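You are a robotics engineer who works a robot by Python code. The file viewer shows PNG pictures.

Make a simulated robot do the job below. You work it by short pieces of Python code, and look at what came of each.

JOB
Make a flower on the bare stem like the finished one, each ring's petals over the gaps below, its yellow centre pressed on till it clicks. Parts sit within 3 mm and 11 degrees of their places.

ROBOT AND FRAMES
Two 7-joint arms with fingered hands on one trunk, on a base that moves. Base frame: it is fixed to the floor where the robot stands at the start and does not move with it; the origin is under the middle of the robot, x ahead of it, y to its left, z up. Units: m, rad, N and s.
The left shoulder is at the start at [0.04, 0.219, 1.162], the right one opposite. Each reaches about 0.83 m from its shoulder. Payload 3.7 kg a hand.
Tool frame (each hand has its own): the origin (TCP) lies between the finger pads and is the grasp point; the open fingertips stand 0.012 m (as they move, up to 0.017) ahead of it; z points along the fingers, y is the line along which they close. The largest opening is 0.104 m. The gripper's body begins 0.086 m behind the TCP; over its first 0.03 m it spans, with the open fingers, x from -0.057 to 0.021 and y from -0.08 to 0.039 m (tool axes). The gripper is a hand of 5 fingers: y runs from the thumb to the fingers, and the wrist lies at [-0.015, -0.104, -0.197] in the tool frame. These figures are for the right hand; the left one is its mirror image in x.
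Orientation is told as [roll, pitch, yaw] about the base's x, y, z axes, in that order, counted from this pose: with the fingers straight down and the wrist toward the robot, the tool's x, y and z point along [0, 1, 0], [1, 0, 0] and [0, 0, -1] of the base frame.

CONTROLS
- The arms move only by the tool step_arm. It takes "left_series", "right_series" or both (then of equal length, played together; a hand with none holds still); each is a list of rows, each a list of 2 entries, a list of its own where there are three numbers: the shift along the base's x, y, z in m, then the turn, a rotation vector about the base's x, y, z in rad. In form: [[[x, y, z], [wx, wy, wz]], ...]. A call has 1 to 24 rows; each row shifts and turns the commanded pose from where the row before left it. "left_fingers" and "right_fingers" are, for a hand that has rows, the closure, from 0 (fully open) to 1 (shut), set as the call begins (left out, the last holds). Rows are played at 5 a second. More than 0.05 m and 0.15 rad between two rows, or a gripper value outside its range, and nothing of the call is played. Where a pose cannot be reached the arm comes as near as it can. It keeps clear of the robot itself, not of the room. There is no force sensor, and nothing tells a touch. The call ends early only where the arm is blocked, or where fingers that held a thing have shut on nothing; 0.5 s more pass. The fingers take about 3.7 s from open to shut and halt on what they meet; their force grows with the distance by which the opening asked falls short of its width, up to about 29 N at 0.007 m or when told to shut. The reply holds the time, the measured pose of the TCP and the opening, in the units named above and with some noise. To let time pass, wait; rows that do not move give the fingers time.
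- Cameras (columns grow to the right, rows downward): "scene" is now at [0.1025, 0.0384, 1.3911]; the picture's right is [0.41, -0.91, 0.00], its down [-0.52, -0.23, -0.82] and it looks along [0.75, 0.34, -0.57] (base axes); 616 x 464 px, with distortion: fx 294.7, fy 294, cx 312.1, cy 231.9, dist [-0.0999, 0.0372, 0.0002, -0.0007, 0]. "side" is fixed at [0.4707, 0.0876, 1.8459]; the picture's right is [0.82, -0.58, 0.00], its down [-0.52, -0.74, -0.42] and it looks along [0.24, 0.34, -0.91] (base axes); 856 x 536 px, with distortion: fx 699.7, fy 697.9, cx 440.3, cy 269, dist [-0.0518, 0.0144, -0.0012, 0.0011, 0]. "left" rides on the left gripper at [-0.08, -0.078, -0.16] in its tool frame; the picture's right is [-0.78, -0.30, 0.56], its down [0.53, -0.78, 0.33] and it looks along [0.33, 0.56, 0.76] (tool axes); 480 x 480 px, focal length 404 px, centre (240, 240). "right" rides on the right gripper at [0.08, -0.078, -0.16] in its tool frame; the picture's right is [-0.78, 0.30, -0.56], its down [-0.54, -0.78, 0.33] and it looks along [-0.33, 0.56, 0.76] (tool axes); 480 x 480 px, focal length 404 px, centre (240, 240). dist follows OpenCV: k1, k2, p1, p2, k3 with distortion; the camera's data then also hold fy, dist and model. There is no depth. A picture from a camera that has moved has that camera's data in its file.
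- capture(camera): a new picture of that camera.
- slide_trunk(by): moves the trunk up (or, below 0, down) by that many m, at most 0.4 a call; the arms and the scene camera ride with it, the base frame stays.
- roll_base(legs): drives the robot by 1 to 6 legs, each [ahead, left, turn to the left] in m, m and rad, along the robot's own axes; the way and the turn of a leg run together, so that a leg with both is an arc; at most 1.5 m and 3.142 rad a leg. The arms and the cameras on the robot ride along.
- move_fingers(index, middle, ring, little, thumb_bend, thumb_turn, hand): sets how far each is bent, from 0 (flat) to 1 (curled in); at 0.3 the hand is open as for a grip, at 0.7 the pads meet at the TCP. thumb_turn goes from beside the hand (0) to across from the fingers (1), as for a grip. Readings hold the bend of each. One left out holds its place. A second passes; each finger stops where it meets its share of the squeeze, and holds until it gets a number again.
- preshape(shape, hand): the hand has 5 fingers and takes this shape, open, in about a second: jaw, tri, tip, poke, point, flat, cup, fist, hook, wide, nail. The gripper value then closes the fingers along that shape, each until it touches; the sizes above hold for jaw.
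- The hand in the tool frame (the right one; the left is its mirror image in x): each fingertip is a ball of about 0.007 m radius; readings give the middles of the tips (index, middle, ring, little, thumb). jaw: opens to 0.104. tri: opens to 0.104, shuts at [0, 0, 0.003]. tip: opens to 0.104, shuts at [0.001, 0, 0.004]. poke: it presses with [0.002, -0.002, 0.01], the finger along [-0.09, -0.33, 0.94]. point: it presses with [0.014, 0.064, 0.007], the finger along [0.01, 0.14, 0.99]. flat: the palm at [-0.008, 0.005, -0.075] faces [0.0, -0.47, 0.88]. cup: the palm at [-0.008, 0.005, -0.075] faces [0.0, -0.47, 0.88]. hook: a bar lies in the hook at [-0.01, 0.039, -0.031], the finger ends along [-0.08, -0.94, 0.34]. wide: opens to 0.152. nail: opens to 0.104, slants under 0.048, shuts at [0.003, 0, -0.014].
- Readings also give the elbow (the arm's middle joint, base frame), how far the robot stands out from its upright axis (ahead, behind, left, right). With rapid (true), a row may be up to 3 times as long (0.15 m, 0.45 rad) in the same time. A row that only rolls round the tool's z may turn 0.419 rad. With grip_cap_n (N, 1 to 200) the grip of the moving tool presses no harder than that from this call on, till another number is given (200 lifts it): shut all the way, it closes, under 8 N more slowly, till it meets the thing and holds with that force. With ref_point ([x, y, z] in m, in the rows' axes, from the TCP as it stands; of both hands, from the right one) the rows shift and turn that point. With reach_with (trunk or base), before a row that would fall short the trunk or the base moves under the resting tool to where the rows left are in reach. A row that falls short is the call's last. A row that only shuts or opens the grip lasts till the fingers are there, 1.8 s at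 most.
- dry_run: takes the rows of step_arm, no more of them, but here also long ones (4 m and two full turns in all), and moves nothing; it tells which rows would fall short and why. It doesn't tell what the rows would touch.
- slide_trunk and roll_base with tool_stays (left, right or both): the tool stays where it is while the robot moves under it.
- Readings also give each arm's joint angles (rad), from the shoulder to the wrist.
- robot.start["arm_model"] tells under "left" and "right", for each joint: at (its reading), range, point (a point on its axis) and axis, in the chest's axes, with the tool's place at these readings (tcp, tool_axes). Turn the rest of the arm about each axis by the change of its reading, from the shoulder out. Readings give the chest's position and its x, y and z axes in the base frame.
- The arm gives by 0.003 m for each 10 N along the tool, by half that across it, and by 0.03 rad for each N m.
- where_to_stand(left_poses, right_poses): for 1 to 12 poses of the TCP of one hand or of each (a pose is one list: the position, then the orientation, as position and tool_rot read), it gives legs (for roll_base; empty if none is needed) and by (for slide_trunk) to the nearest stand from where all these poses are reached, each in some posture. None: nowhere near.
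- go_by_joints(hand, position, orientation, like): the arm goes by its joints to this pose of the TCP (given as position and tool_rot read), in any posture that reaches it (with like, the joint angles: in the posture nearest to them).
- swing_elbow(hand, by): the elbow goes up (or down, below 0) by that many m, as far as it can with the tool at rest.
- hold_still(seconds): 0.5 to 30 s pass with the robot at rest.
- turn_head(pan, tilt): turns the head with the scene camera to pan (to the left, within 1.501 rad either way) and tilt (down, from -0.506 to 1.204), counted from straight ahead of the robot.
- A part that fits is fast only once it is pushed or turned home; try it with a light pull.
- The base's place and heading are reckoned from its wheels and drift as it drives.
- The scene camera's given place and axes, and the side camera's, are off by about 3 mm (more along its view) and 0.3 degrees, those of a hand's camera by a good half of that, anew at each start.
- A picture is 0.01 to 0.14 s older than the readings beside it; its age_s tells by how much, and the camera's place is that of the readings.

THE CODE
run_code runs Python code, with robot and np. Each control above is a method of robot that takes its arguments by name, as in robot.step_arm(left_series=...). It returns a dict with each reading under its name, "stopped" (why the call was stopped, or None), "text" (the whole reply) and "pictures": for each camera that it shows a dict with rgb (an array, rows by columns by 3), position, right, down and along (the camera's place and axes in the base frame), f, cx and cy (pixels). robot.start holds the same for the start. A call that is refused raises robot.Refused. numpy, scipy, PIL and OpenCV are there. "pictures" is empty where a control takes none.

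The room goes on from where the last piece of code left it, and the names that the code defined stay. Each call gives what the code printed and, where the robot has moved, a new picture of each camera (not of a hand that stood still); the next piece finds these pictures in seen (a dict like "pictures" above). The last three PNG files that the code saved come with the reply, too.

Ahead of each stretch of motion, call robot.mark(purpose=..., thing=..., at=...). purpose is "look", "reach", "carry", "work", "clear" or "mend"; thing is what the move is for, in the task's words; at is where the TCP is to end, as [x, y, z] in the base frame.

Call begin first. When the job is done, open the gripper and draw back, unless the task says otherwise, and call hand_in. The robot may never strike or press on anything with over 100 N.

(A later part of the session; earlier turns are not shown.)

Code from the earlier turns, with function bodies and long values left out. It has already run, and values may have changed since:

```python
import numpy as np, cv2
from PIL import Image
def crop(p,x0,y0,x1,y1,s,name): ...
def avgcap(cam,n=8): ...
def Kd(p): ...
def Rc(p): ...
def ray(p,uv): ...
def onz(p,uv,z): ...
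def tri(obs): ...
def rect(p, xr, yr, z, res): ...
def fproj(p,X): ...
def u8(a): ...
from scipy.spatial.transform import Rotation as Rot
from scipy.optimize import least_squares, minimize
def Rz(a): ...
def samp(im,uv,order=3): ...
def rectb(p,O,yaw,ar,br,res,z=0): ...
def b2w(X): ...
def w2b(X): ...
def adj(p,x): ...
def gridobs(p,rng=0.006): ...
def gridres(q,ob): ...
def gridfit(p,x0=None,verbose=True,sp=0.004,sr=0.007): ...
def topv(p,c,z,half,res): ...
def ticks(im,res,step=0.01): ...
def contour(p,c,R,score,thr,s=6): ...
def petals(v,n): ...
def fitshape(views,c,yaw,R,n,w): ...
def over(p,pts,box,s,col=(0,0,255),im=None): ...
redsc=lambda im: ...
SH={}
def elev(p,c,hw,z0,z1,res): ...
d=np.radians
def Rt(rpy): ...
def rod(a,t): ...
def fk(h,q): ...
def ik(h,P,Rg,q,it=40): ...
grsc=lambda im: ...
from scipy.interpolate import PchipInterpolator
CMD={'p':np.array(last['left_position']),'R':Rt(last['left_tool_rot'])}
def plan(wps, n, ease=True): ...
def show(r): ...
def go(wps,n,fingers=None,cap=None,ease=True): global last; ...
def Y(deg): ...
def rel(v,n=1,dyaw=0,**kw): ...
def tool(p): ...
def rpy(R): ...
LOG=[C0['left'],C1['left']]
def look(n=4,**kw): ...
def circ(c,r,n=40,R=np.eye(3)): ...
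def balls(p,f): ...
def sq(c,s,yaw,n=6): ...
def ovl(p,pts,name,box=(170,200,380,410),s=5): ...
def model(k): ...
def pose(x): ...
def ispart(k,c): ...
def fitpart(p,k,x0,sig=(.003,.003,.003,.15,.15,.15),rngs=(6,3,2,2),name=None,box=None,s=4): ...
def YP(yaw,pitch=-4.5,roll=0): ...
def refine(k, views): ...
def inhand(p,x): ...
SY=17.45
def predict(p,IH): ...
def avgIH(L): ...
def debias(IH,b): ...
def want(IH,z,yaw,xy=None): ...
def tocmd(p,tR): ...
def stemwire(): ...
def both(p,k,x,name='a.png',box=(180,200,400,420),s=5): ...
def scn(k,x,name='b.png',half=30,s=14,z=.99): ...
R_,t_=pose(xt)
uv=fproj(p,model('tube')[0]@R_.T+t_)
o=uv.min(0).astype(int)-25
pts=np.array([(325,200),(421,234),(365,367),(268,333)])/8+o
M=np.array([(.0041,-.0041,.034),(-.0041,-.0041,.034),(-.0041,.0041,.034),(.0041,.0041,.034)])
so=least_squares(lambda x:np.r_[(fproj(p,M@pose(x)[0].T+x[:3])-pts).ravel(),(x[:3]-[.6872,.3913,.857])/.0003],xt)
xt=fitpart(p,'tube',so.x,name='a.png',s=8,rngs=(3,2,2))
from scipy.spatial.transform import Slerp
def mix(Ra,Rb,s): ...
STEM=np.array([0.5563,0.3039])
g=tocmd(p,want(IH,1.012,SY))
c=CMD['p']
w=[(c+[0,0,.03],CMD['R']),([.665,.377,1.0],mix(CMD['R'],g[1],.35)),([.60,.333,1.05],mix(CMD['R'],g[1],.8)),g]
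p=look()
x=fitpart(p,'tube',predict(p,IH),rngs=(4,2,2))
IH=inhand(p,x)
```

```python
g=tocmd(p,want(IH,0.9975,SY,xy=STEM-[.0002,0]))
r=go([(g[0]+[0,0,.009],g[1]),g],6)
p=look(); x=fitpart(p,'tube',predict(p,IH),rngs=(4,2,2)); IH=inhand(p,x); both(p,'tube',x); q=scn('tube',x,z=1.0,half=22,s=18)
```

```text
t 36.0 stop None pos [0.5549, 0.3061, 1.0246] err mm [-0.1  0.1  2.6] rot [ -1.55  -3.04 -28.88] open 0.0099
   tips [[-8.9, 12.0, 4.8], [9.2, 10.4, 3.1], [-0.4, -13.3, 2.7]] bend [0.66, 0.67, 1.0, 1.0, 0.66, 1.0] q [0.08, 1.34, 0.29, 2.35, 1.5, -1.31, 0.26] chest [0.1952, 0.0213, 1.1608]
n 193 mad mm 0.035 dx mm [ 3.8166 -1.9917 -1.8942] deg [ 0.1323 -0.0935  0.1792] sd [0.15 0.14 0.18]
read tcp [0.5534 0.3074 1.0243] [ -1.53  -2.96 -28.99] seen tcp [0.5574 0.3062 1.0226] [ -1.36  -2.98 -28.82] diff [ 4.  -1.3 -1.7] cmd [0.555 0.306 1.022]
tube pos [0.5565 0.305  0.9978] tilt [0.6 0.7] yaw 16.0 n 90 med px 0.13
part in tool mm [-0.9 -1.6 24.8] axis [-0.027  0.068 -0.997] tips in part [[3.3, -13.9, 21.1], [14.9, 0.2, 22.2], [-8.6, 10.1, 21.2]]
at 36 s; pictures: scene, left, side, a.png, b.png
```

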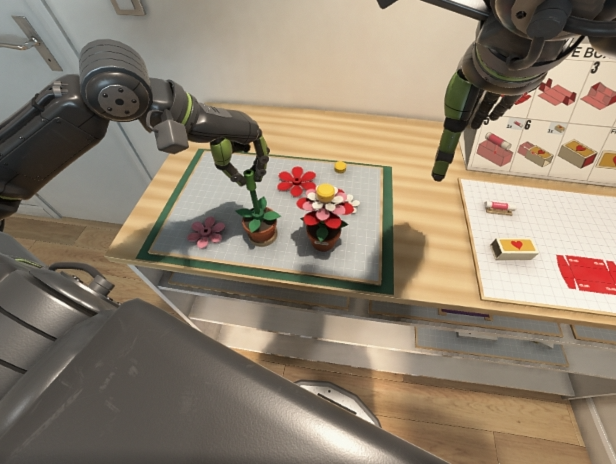

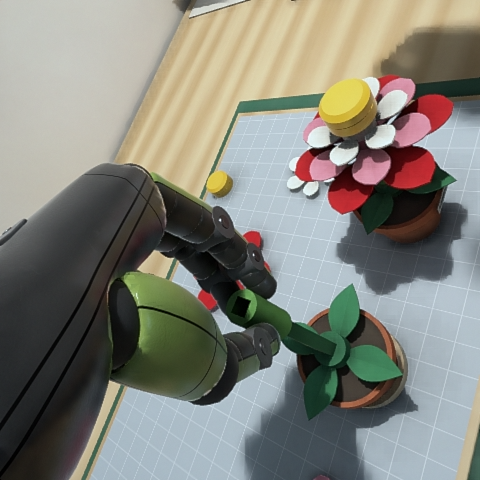

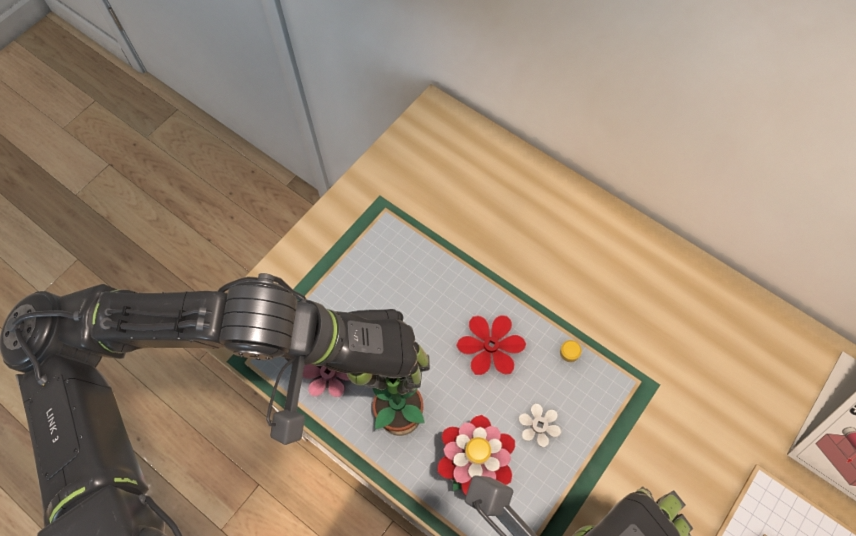

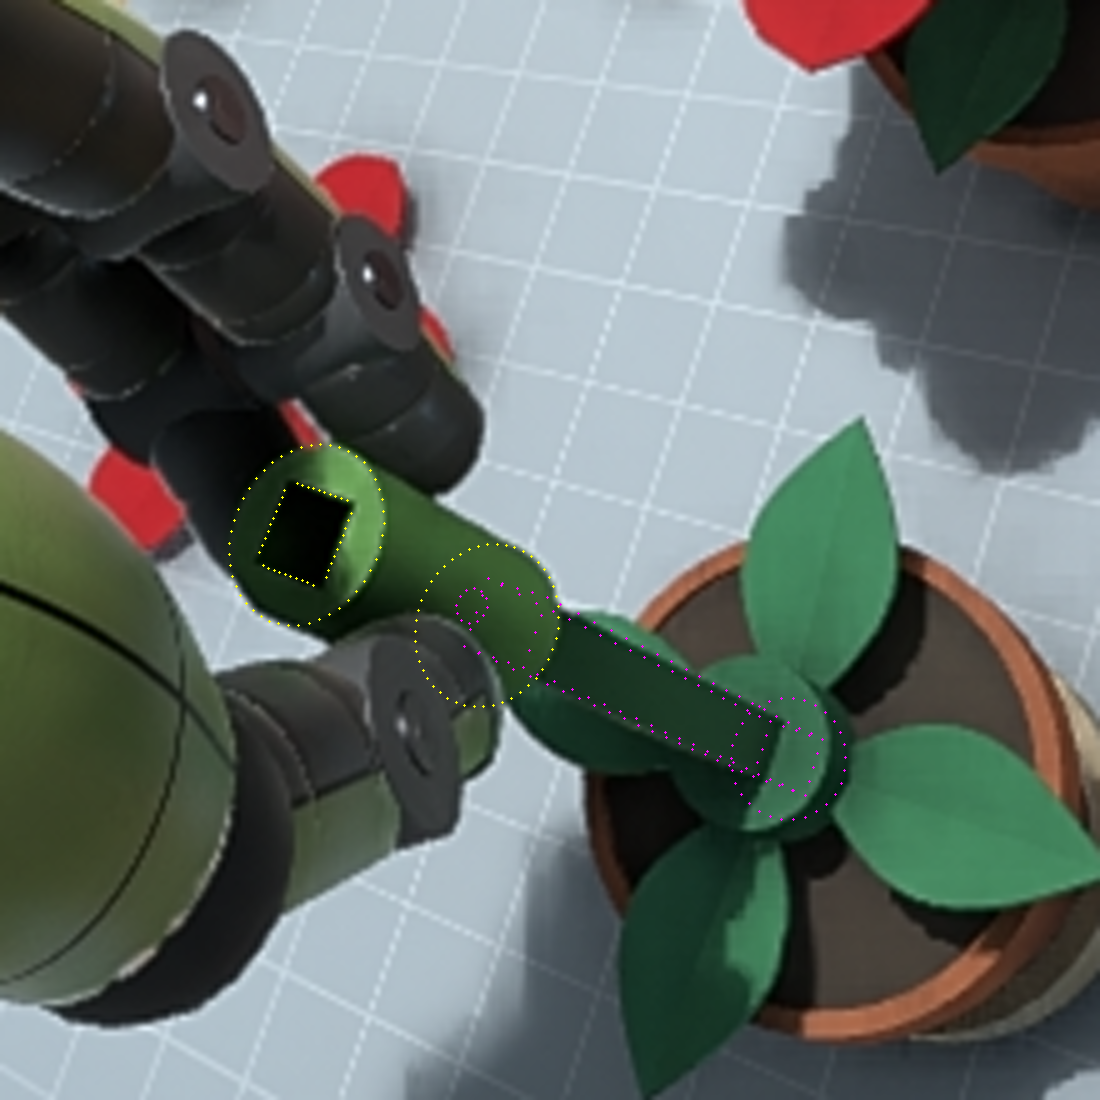

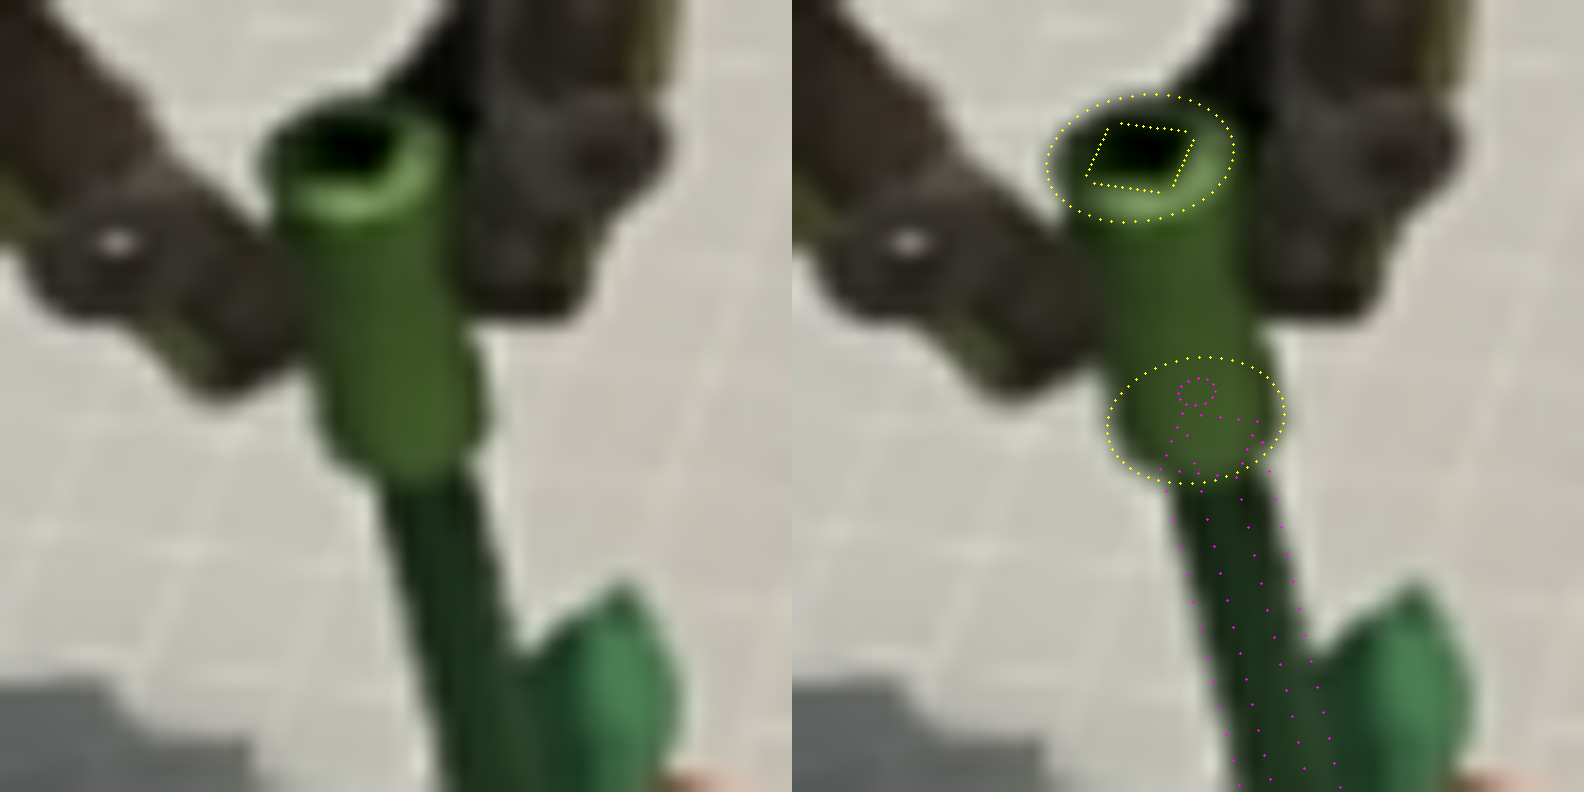

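```python
Rn=Rot.from_rotvec(d(np.array([-.4,-.6,.7]))).as_matrix()@CMD['R']; o=np.array([-.0005,-.0007,0])
r=go([(CMD['p']+o+[0,0,-.001],Rn),(CMD['p']+o+[0,0,-.010],Rn)],5)
p=look(); x=fitpart(p,'tube',predict(p,IH),rngs=(4,2,2)); IH2=inhand(p,x)
if x[2]<0.990 and abs(IH2[0][2]-IH[0][2])<.002:
    IH=IH2
    r=rel([0,0,0.9315-x[2]],9)
    p=look(); x=fitpart(p,'tube',predict(p,IH),rngs=(4,2,2)); IH=inhand(p,x)
both(p,'tube',x); q=scn('tube',x,z=x[2]+.01,half=26,s=15)
```

```text
t 37.1 stop None pos [0.5553, 0.3044, 1.0158] err mm [ 0.8 -0.9  3.8] rot [ -1.6   -3.61 -28.48] open 0.01
   tips [[-8.9, 12.0, 4.8], [9.2, 10.4, 3.1], [-0.4, -13.3, 2.7]] bend [0.66, 0.67, 1.0, 1.0, 0.66, 1.0] q [0.04, 1.3, 0.31, 2.37, 1.46, -1.31, 0.27] chest [0.1951, 0.0214, 1.1608]
n 186 mad mm 0.031 dx mm [ 2.6844  0.1677 -2.2076] deg [ 0.21   -0.0338  0.1542] sd [0.14 0.14 0.18]
read tcp [0.5543 0.3036 1.016 ] [ -1.57  -3.72 -28.41] seen tcp [0.557  0.3046 1.0139] [ -1.37  -3.65 -28.27] diff [ 2.7  1.  -2.1] cmd [0.5545 0.3053 1.012 ]
tube pos [0.5566 0.3042 0.989 ] tilt [ 2.2 -0.2] yaw 17.1 n 92 med px 0.14
part in tool mm [ 0.  -1.8 24.9] axis [-0.059  0.078 -0.995] tips in part [[3.1, -14.0, 21.6], [14.8, -0.1, 22.1], [-8.7, 10.0, 21.2]]
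t 39.4 stop None pos [0.5557, 0.306, 0.9565] err mm [1.2 0.7 2. ] rot [ -1.49  -3.67 -28.36] open 0.0108
   tips [[-8.5, 11.9, 4.4], [8.9, 11.7, 3.6], [-0.4, -13.3, 2.7]] bend [0.67, 0.67, 1.0, 1.0, 0.66, 1.0] q [-0.13, 1.16, 0.29, 2.38, 1.28, -1.27, 0.19] chest [0.1949, 0.0212, 1.1608]
n 155 mad mm 0.026 dx mm [ 2.1247  0.0776 -2.2524] deg [0.1362 0.0189 0.1345] sd [0.09 0.14 0.14]
read tcp [0.5553 0.304  0.9566] [ -1.48  -3.69 -28.43] seen tcp [0.5573 0.3047 0.9543] [ -1.37  -3.61 -28.3 ] diff [ 2.   0.7 -2.2] cmd [0.5545 0.3053 0.9545]
tube pos [0.5548 0.3043 0.9301] tilt [1.2 2. ] yaw 20.6 n 68 med px 0.25
part in tool mm [-1.  -3.5 24. ] axis [-0.026  0.104 -0.994] tips in part [[3.4, -14.6, 21.3], [16.4, -3.0, 21.7], [-7.0, 9.8, 20.2]]
at 39 s; pictures: scene, left, side, a.png, b.png
```

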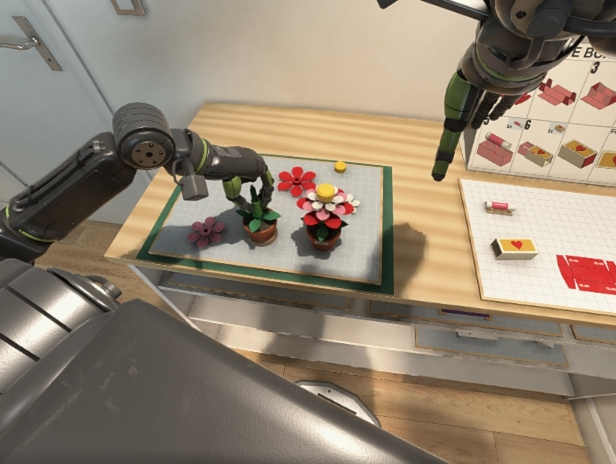

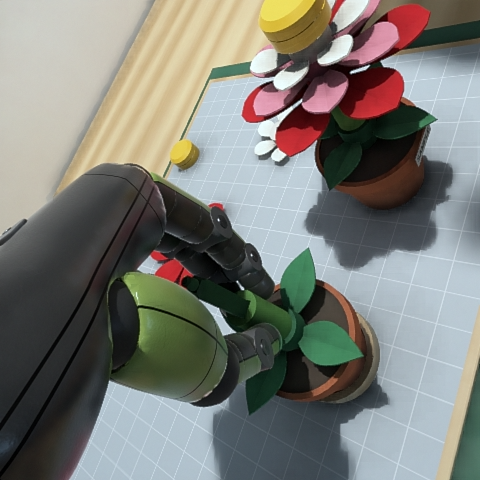

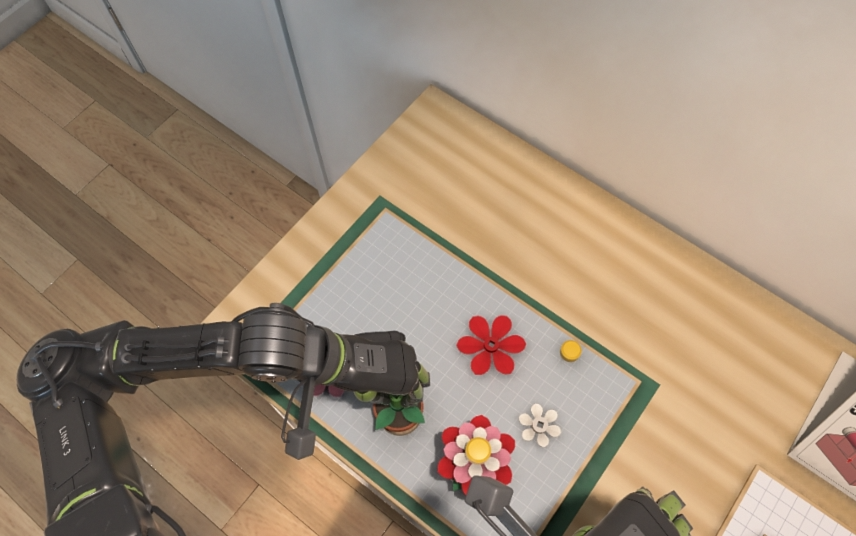

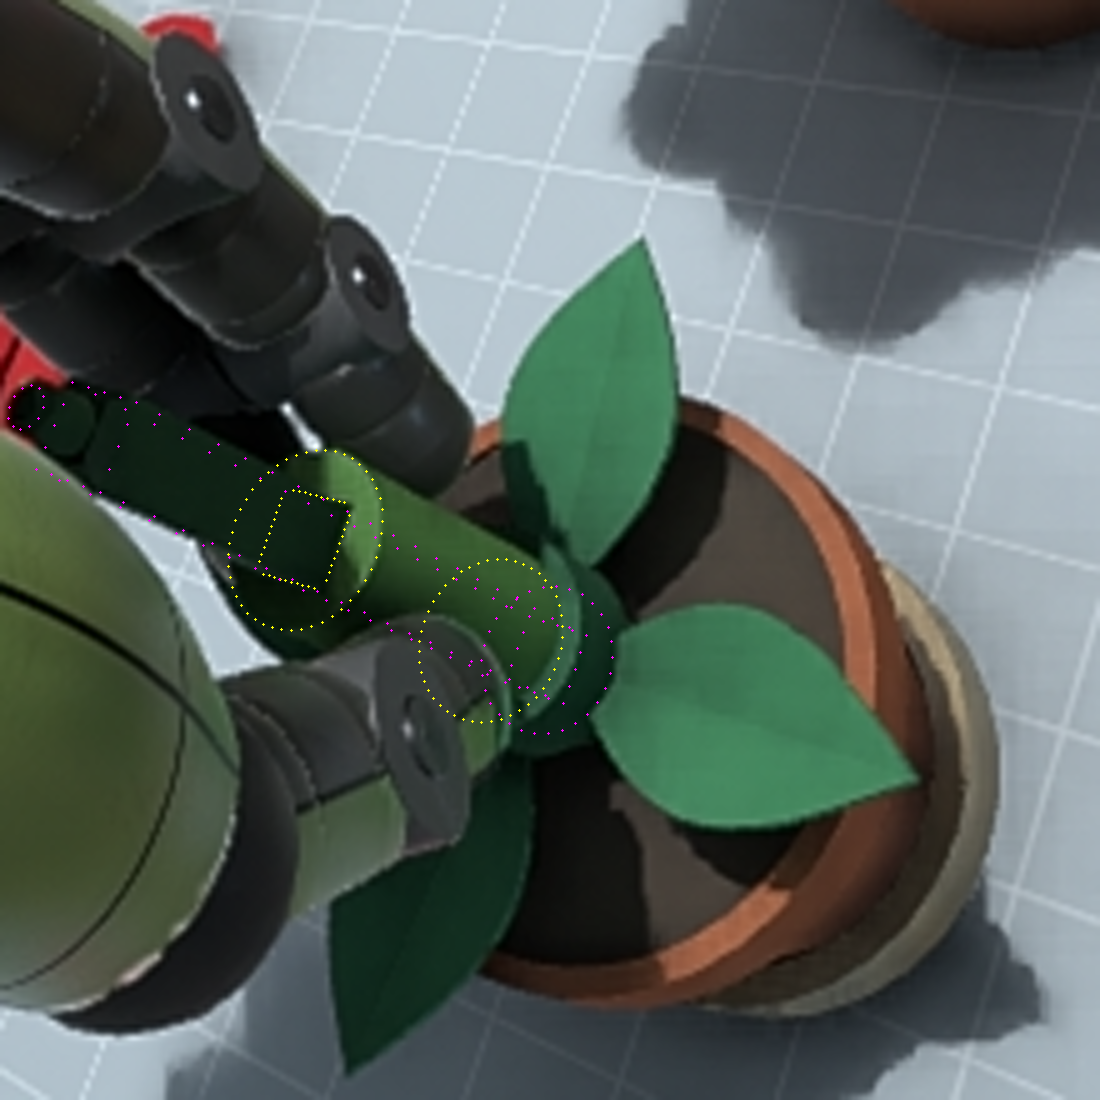

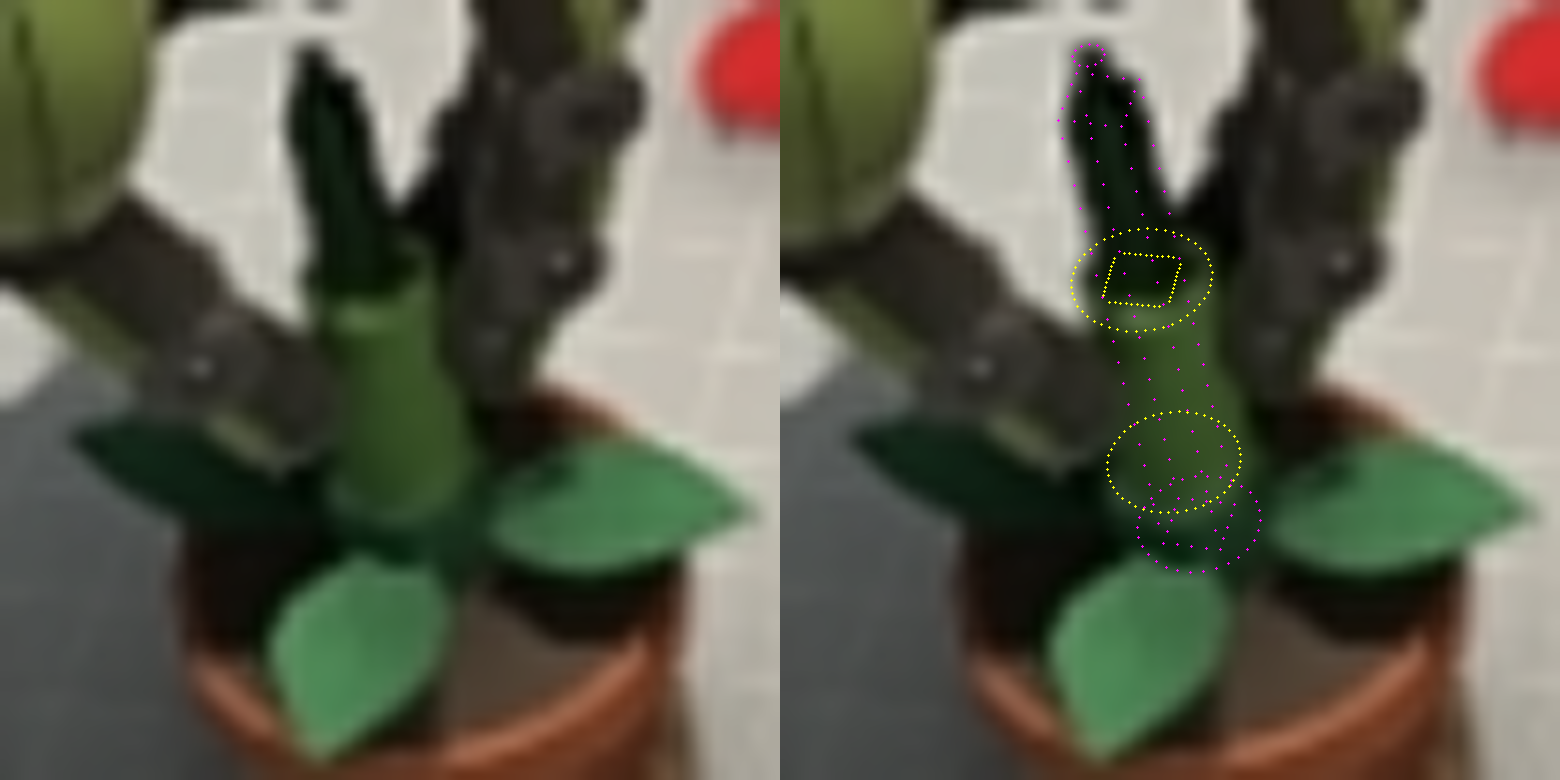

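```python
for i,q in enumerate(LOG): print(i,tool(q)[0])
refine('red',[LOG[1],LOG[12],LOG[13]])
for q in (LOG[12],LOG[13]): xr=fitpart(q,'red',np.r_[SH['red'][:2],.856,0,0,SH['red'][2]])
Rg=YP(-94.1,-1.5); Pg=np.r_[SH['red'][:2],.895]-Rg@np.array([-.001,-.0005,0])+[-.002,.001,0]
c=CMD['p']
w=[(c+[0,0,.04],CMD['R']),(c+[0.001,0,.072],CMD['R']),([.62,.307,1.04],mix(CMD['R'],Rg,.45)),([Pg[0]-.008,Pg[1],.975],mix(CMD['R'],Rg,.95)),(Pg,Rg)]
print(robot.dry_run(left_series=plan(w,18)[0]+[[[0,0,-.026],[0,0,0]]])['text'])
robot.mark(purpose='clear',thing='green tube',at=[0.556,0.304,1.03])
r=rel([0,0,0],1,fingers=0.70)
robot.mark(purpose='reach',thing='red petal ring',at=[0.723,0.311,0.871])
r=go(w,18)
p=look(); xr=fitpart(p,'red',xr,name='a.png'); IH=inhand(p,xr)
```

```text
0 [0.3457 0.3359 1.108 ]
1 [0.5401 0.3563 1.1072]
2 [0.6528 0.478  0.9005]
3 [0.6526 0.4786 0.8709]
4 [0.6505 0.4781 0.8704]
5 [0.6502 0.4779 0.8926]
6 [0.6504 0.4776 0.8929]
7 [0.557  0.3043 1.0272]
8 [0.5567 0.304  1.0128]
9 [0.557  0.305  1.0043]
10 [0.5567 0.3054 0.9405]
11 [0.5563 0.3055 0.9361]
12 [0.6885 0.3902 0.9127]
13 [0.6885 0.3908 0.8821]
14 [0.5559 0.3059 1.0372]
15 [0.5574 0.3062 1.0226]
16 [0.557  0.3046 1.0139]
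17 [0.5573 0.3047 0.9543]
red [0.7226 0.3109] 25.94925182415104 [51.3426  5.1871  9.3145 12.7294 13.9137 11.5824  6.2918  3.1096  6.1675
  8.1419  7.3048] 0.18356567218969674
red pos [0.7228 0.3108 0.8558] tilt [-0.2  0.1] yaw 25.9 n 358 med px 0.16
red pos [0.7227 0.3109 0.8558] tilt [-0.2 -0. ] yaw 25.9 n 321 med px 0.18
every row is in reach
left fingertips at the last pose, as now bent (base frame): [[0.713, 0.299, 0.867], [0.73, 0.299, 0.867], [0.747, 0.314, 0.937], [0.759, 0.314, 0.941], [0.722, 0.323, 0.868]]
t 40.9 stop None pos [0.5559, 0.306, 0.9565] err mm [1.4 0.7 2. ] rot [ -1.49  -3.67 -28.36] open 0.0321
   tips [[-8.6, 22.9, 4.2], [9.3, 22.8, 3.7], [0.2, -23.7, 2.8]] bend [0.58, 0.58, 0.96, 0.97, 0.58, 1.0] q [-0.13, 1.16, 0.29, 2.38, 1.28, -1.27, 0.19] chest [0.1951, 0.0212, 1.1608]
Traceback (most recent call last):
  File "code34", line 12, in <module>
    r=go(w,18)
  File "code14", line 26, in go
    r=robot.step_arm(left_series=rows,**kw); CMD['p']=P; CMD['R']=R; last=r; show(r)
Refused: row 7 steps farther than a row can; nothing moved
at 41 s; pictures: scene, left, side
```

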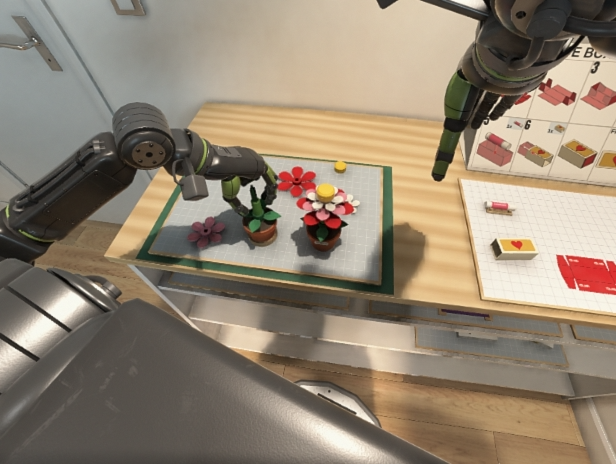

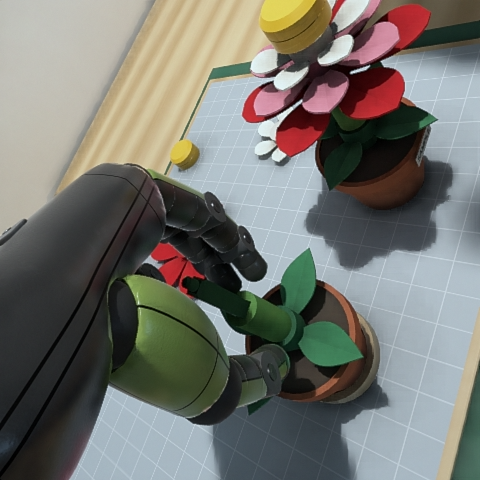

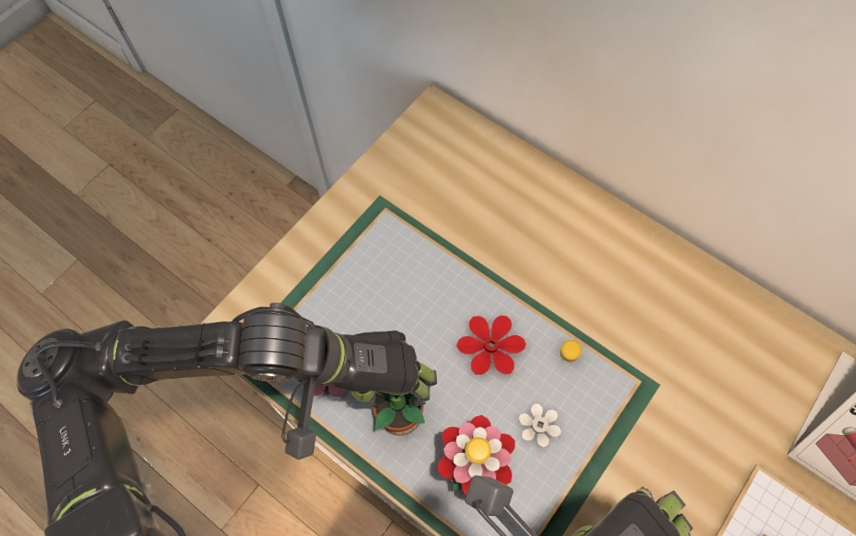

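```python
def plan(wps,n,ease=True):
    Ps=[CMD['p']]+[np.array(w[0],float) for w in wps]; Rs=[CMD['R']]+[w[1] for w in wps]
    V=[Rot.from_matrix(R@Rs[0].T).as_rotvec() for R in Rs]; Yv=np.c_[np.array(Ps),np.array(V)]
    L=np.r_[0,np.cumsum(np.linalg.norm(np.diff(Yv,axis=0)*[1,1,1,.3,.3,.3],axis=1)+1e-9)]; e=.7 if ease else 0
    while True:
        t=np.linspace(0,1,n+1); s=t-e*np.sin(2*np.pi*t)/(2*np.pi); Z=PchipInterpolator(L/L[-1],Yv)(s)
        rows=[[(Z[i+1,:3]-Z[i,:3]).tolist(),(Rot.from_rotvec(Z[i+1,3:])*Rot.from_rotvec(Z[i,3:]).inv()).as_rotvec().tolist()] for i in range(n)]
        m=np.linalg.norm(np.array(rows),axis=2).max(0)
        if (m[0]<.048 and m[1]<.145) or e<0: break
        if n<23: n+=1
        else: e-=.1
    return rows,Ps[-1],Rs[-1]
r=go(w,18)
p=look(); xr=fitpart(p,'red',xr,name='a.png'); IH=inhand(p,xr)
```

```text
t 45.9 stop None pos [0.7232, 0.3089, 0.8969] err mm [ 1.6 -2.4  1.9] rot [ -0.06  -1.66 -94.02] open 0.0321
   tips [[-8.6, 22.9, 4.2], [9.3, 22.8, 3.7], [0.2, -23.7, 2.8]] bend [0.58, 0.58, 0.95, 0.96, 0.58, 1.0] q [0.99, 0.68, -0.6, 1.09, 1.58, -1.74, -1.4] chest [0.1971, 0.0206, 1.1611]
n 109 mad mm 0.019 dx mm [ 3.0423 -0.4328 -2.115 ] deg [-0.0197 -0.1598  0.1449] sd [0.19 0.1  0.17]
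read tcp [0.7205 0.3097 0.8966] [  0.04  -1.71 -94.06] seen tcp [0.7242 0.3094 0.8947] [  0.2   -1.72 -93.92] diff [ 3.7 -0.3 -1.9] cmd [0.7216 0.3113 0.895 ]
red pos [0.7229 0.311  0.8561] tilt [-0.1  0.1] yaw 26.0 n 403 med px 0.24
part in tool mm [-1.6 -2.7 38.5] axis [ 0.005  0.029 -1.   ] tips in part [[-18.5, -17.8, 35.0], [-2.9, -26.6, 35.6], [12.4, 18.3, 35.1]]
at 46 s; pictures: scene, left, side, a.png
```

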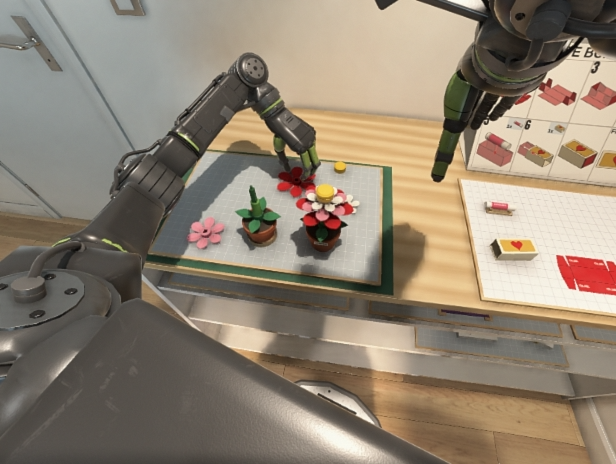

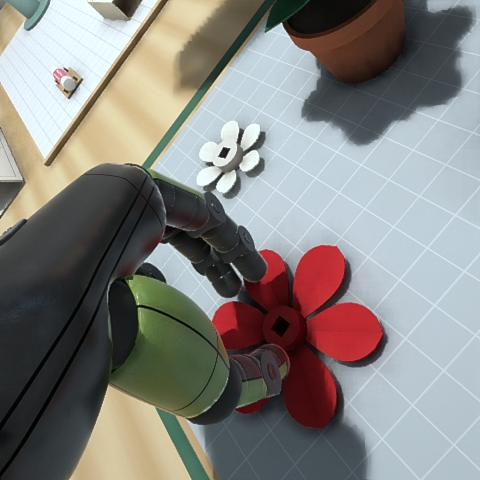

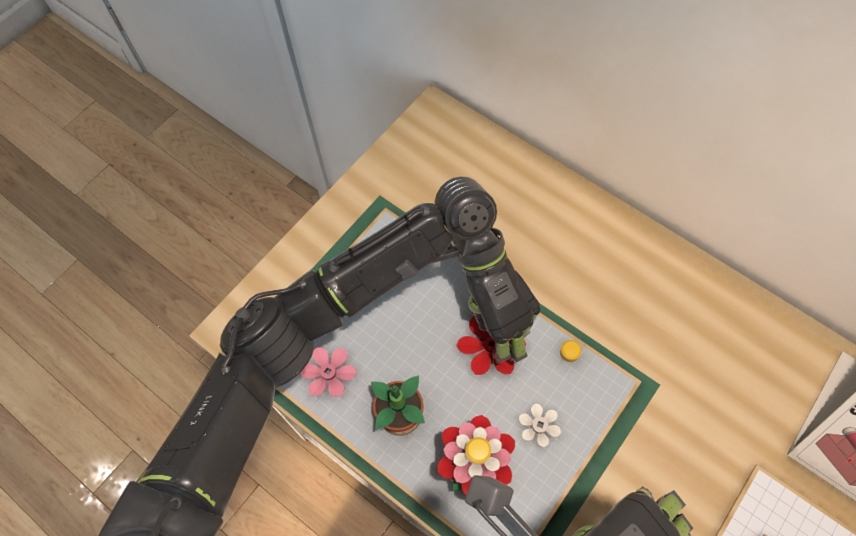

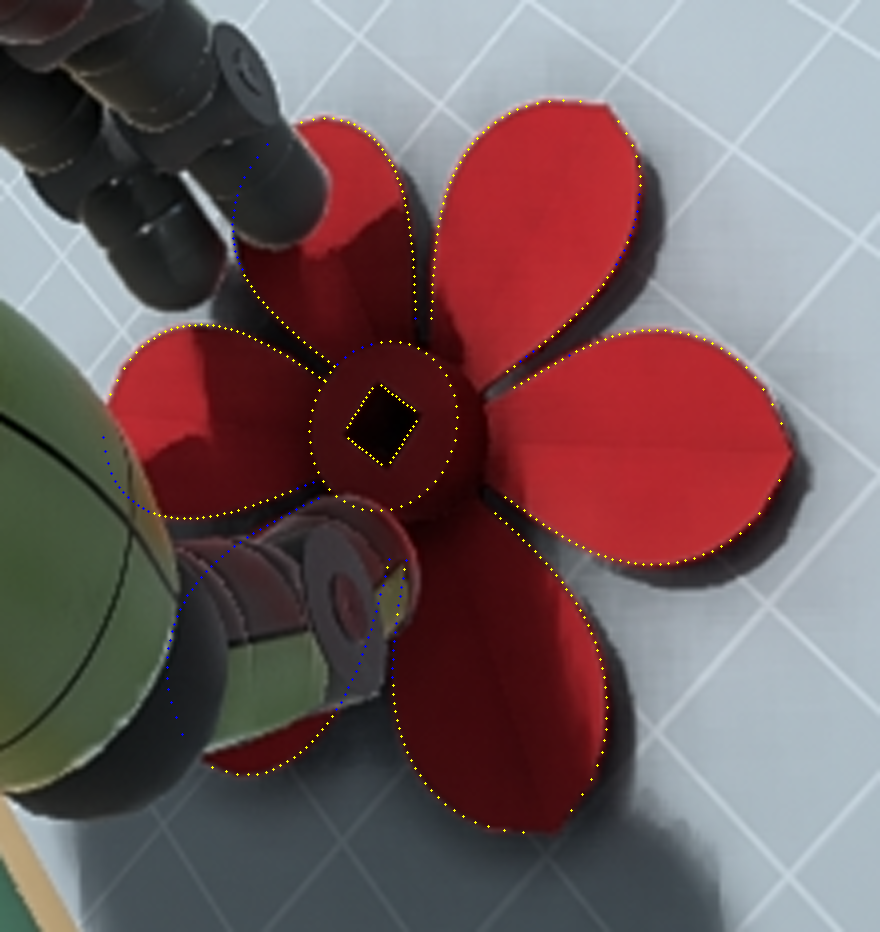

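```python
def togrip(p,IH,tg=(-.0008,-.0012,.0142)):
    t,R=tool(p); return R@(IH[0]-np.array(tg))
v=togrip(p,IH)
r=go([(CMD['p']+v*[1,1,.4],CMD['R']),(CMD['p']+v,CMD['R'])],6,fingers=0.77)
p=look(); xr=fitpart(p,'red',xr,name='a.png'); IH=inhand(p,xr)
```

```text
t 47.6 stop None pos [0.7213, 0.3102, 0.8747] err mm [ 0.3 -1.9  4.1] rot [  0.23  -1.72 -94.14] open 0.0232
   tips [[-7.3, 19.8, 3.8], [8.9, 19.5, 4.5], [-0.7, -18.4, 2.8]] bend [0.61, 0.61, 0.95, 0.96, 0.61, 1.0] q [0.95, 0.67, -0.6, 1.06, 1.57, -1.7, -1.44] chest [0.1953, 0.0211, 1.1614]
n 107 mad mm 0.019 dx mm [ 2.0707 -0.4705 -1.3453] deg [ 0.0542 -0.1553  0.1254] sd [0.17 0.09 0.15]
read tcp [0.721  0.3098 0.8736] [  0.17  -1.84 -94.08] seen tcp [0.7236 0.3097 0.8724] [  0.32  -1.77 -93.96] diff [ 2.7 -0.2 -1.2] cmd [0.721  0.3121 0.8706]
red pos [0.7228 0.3111 0.8563] tilt [-1.  -0.2] yaw 26.0 n 263 med px 0.22
part in tool mm [-1.  -1.9 16.1] axis [ 0.001  0.014 -1.   ] tips in part [[-16.2, -15.5, 12.6], [-2.0, -23.4, 11.9], [8.6, 14.3, 13.0]]
at 48 s; pictures: scene, left, side, a.png
```

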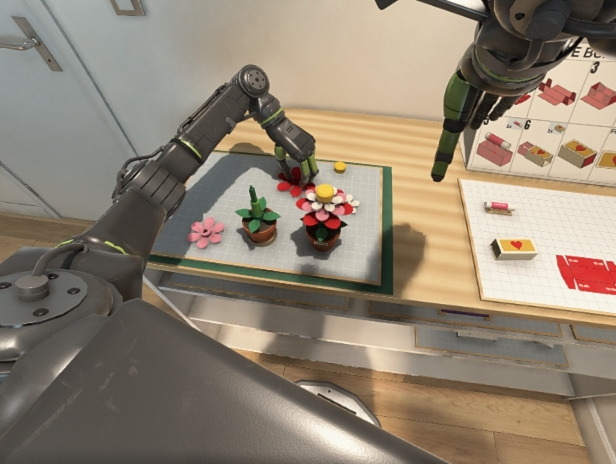

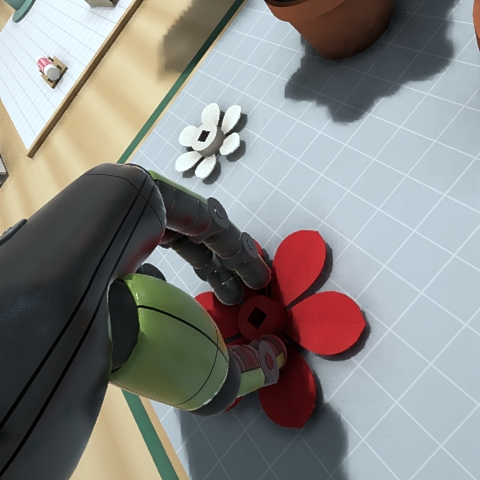

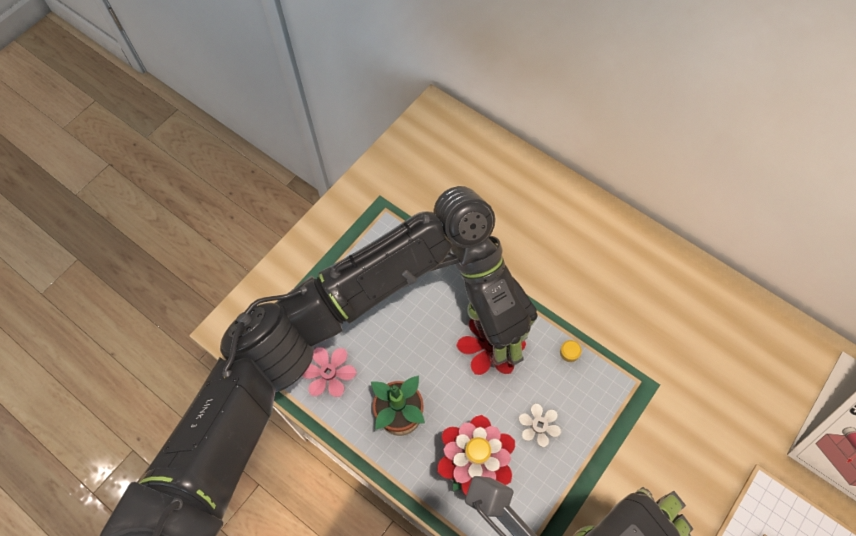

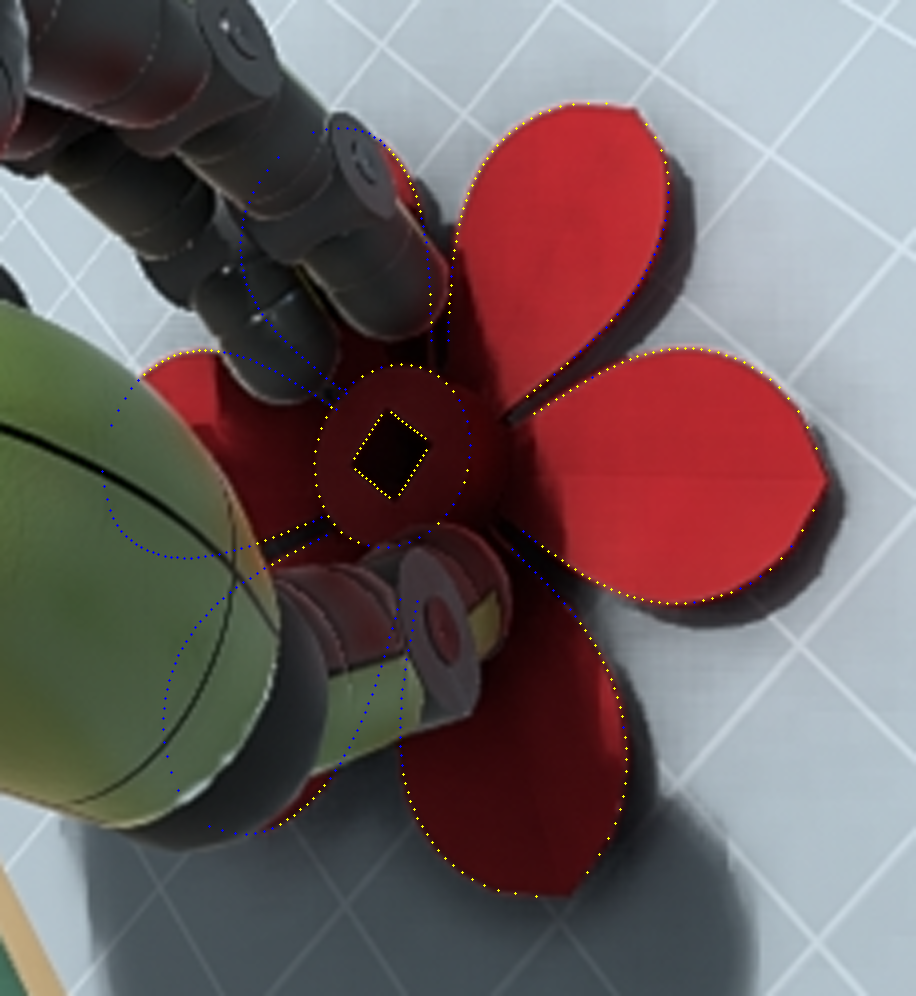

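```python
r=rel([0,0.0007,0],1,fingers=1.0,cap=7)
r=robot.hold_still(seconds=1.0); last=r; show(r)
p=look(); xr=fitpart(p,'red',xr,name='a.png'); IH=inhand(p,xr)
def gam(p,name,box=(190,240,320,380),s=8,g=.55):
    x0,y0,x1,y1=box; Image.fromarray(u8(255*np.clip(cv2.resize(p['rgbf'][y0:y1,x0:x1],None,fx=s,fy=s,interpolation=cv2.INTER_CUBIC)/255,0,1)**g)).save(name)
gam(p,'b.png')
```

```text
t 49.2 stop None pos [0.721, 0.3102, 0.8731] err mm [ 0.  -2.6  2.5] rot [  0.06  -1.72 -93.97] open 0.0151
   tips [[-8.9, 14.5, 3.9], [9.2, 14.3, 4.6], [0.2, -14.9, 2.2]] bend [0.64, 0.65, 0.98, 0.99, 0.63, 1.0] q [0.95, 0.67, -0.6, 1.06, 1.57, -1.71, -1.44] chest [0.1956, 0.0213, 1.1613]
t 50.2 stop None pos [0.7209, 0.3103, 0.873] err mm [-0.1 -2.5  2.4] rot [  0.06  -1.72 -93.97] open 0.0157
   tips [[-7.5, 13.8, 3.9], [9.4, 13.0, 3.7], [0.2, -14.9, 2.2]] bend [0.64, 0.65, 1.0, 1.0, 0.63, 1.0] q [0.95, 0.67, -0.6, 1.06, 1.57, -1.71, -1.44] chest [0.1956, 0.0213, 1.1613]
n 107 mad mm 0.021 dx mm [ 1.7896 -1.1048 -2.6992] deg [-0.0139 -0.181   0.207 ] sd [0.17 0.09 0.16]
read tcp [0.721  0.3121 0.8741] [  0.05  -1.69 -94.1 ] seen tcp [0.7236 0.3112 0.8716] [  0.24  -1.7  -93.9 ] diff [ 2.6 -0.9 -2.4] cmd [0.721  0.3128 0.8706]
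red pos [0.7257 0.3117 0.8561] tilt [-2.1 -8.2] yaw 26.0 n 161 med px 0.47
part in tool mm [ 2.  -1.1 15.5] axis [-0.141  0.003 -0.99 ] tips in part [[-14.1, -9.1, 12.9], [0.8, -16.7, 10.7], [7.0, 11.9, 13.4]]
at 50 s; pictures: scene, left, side, a.png, b.png
```

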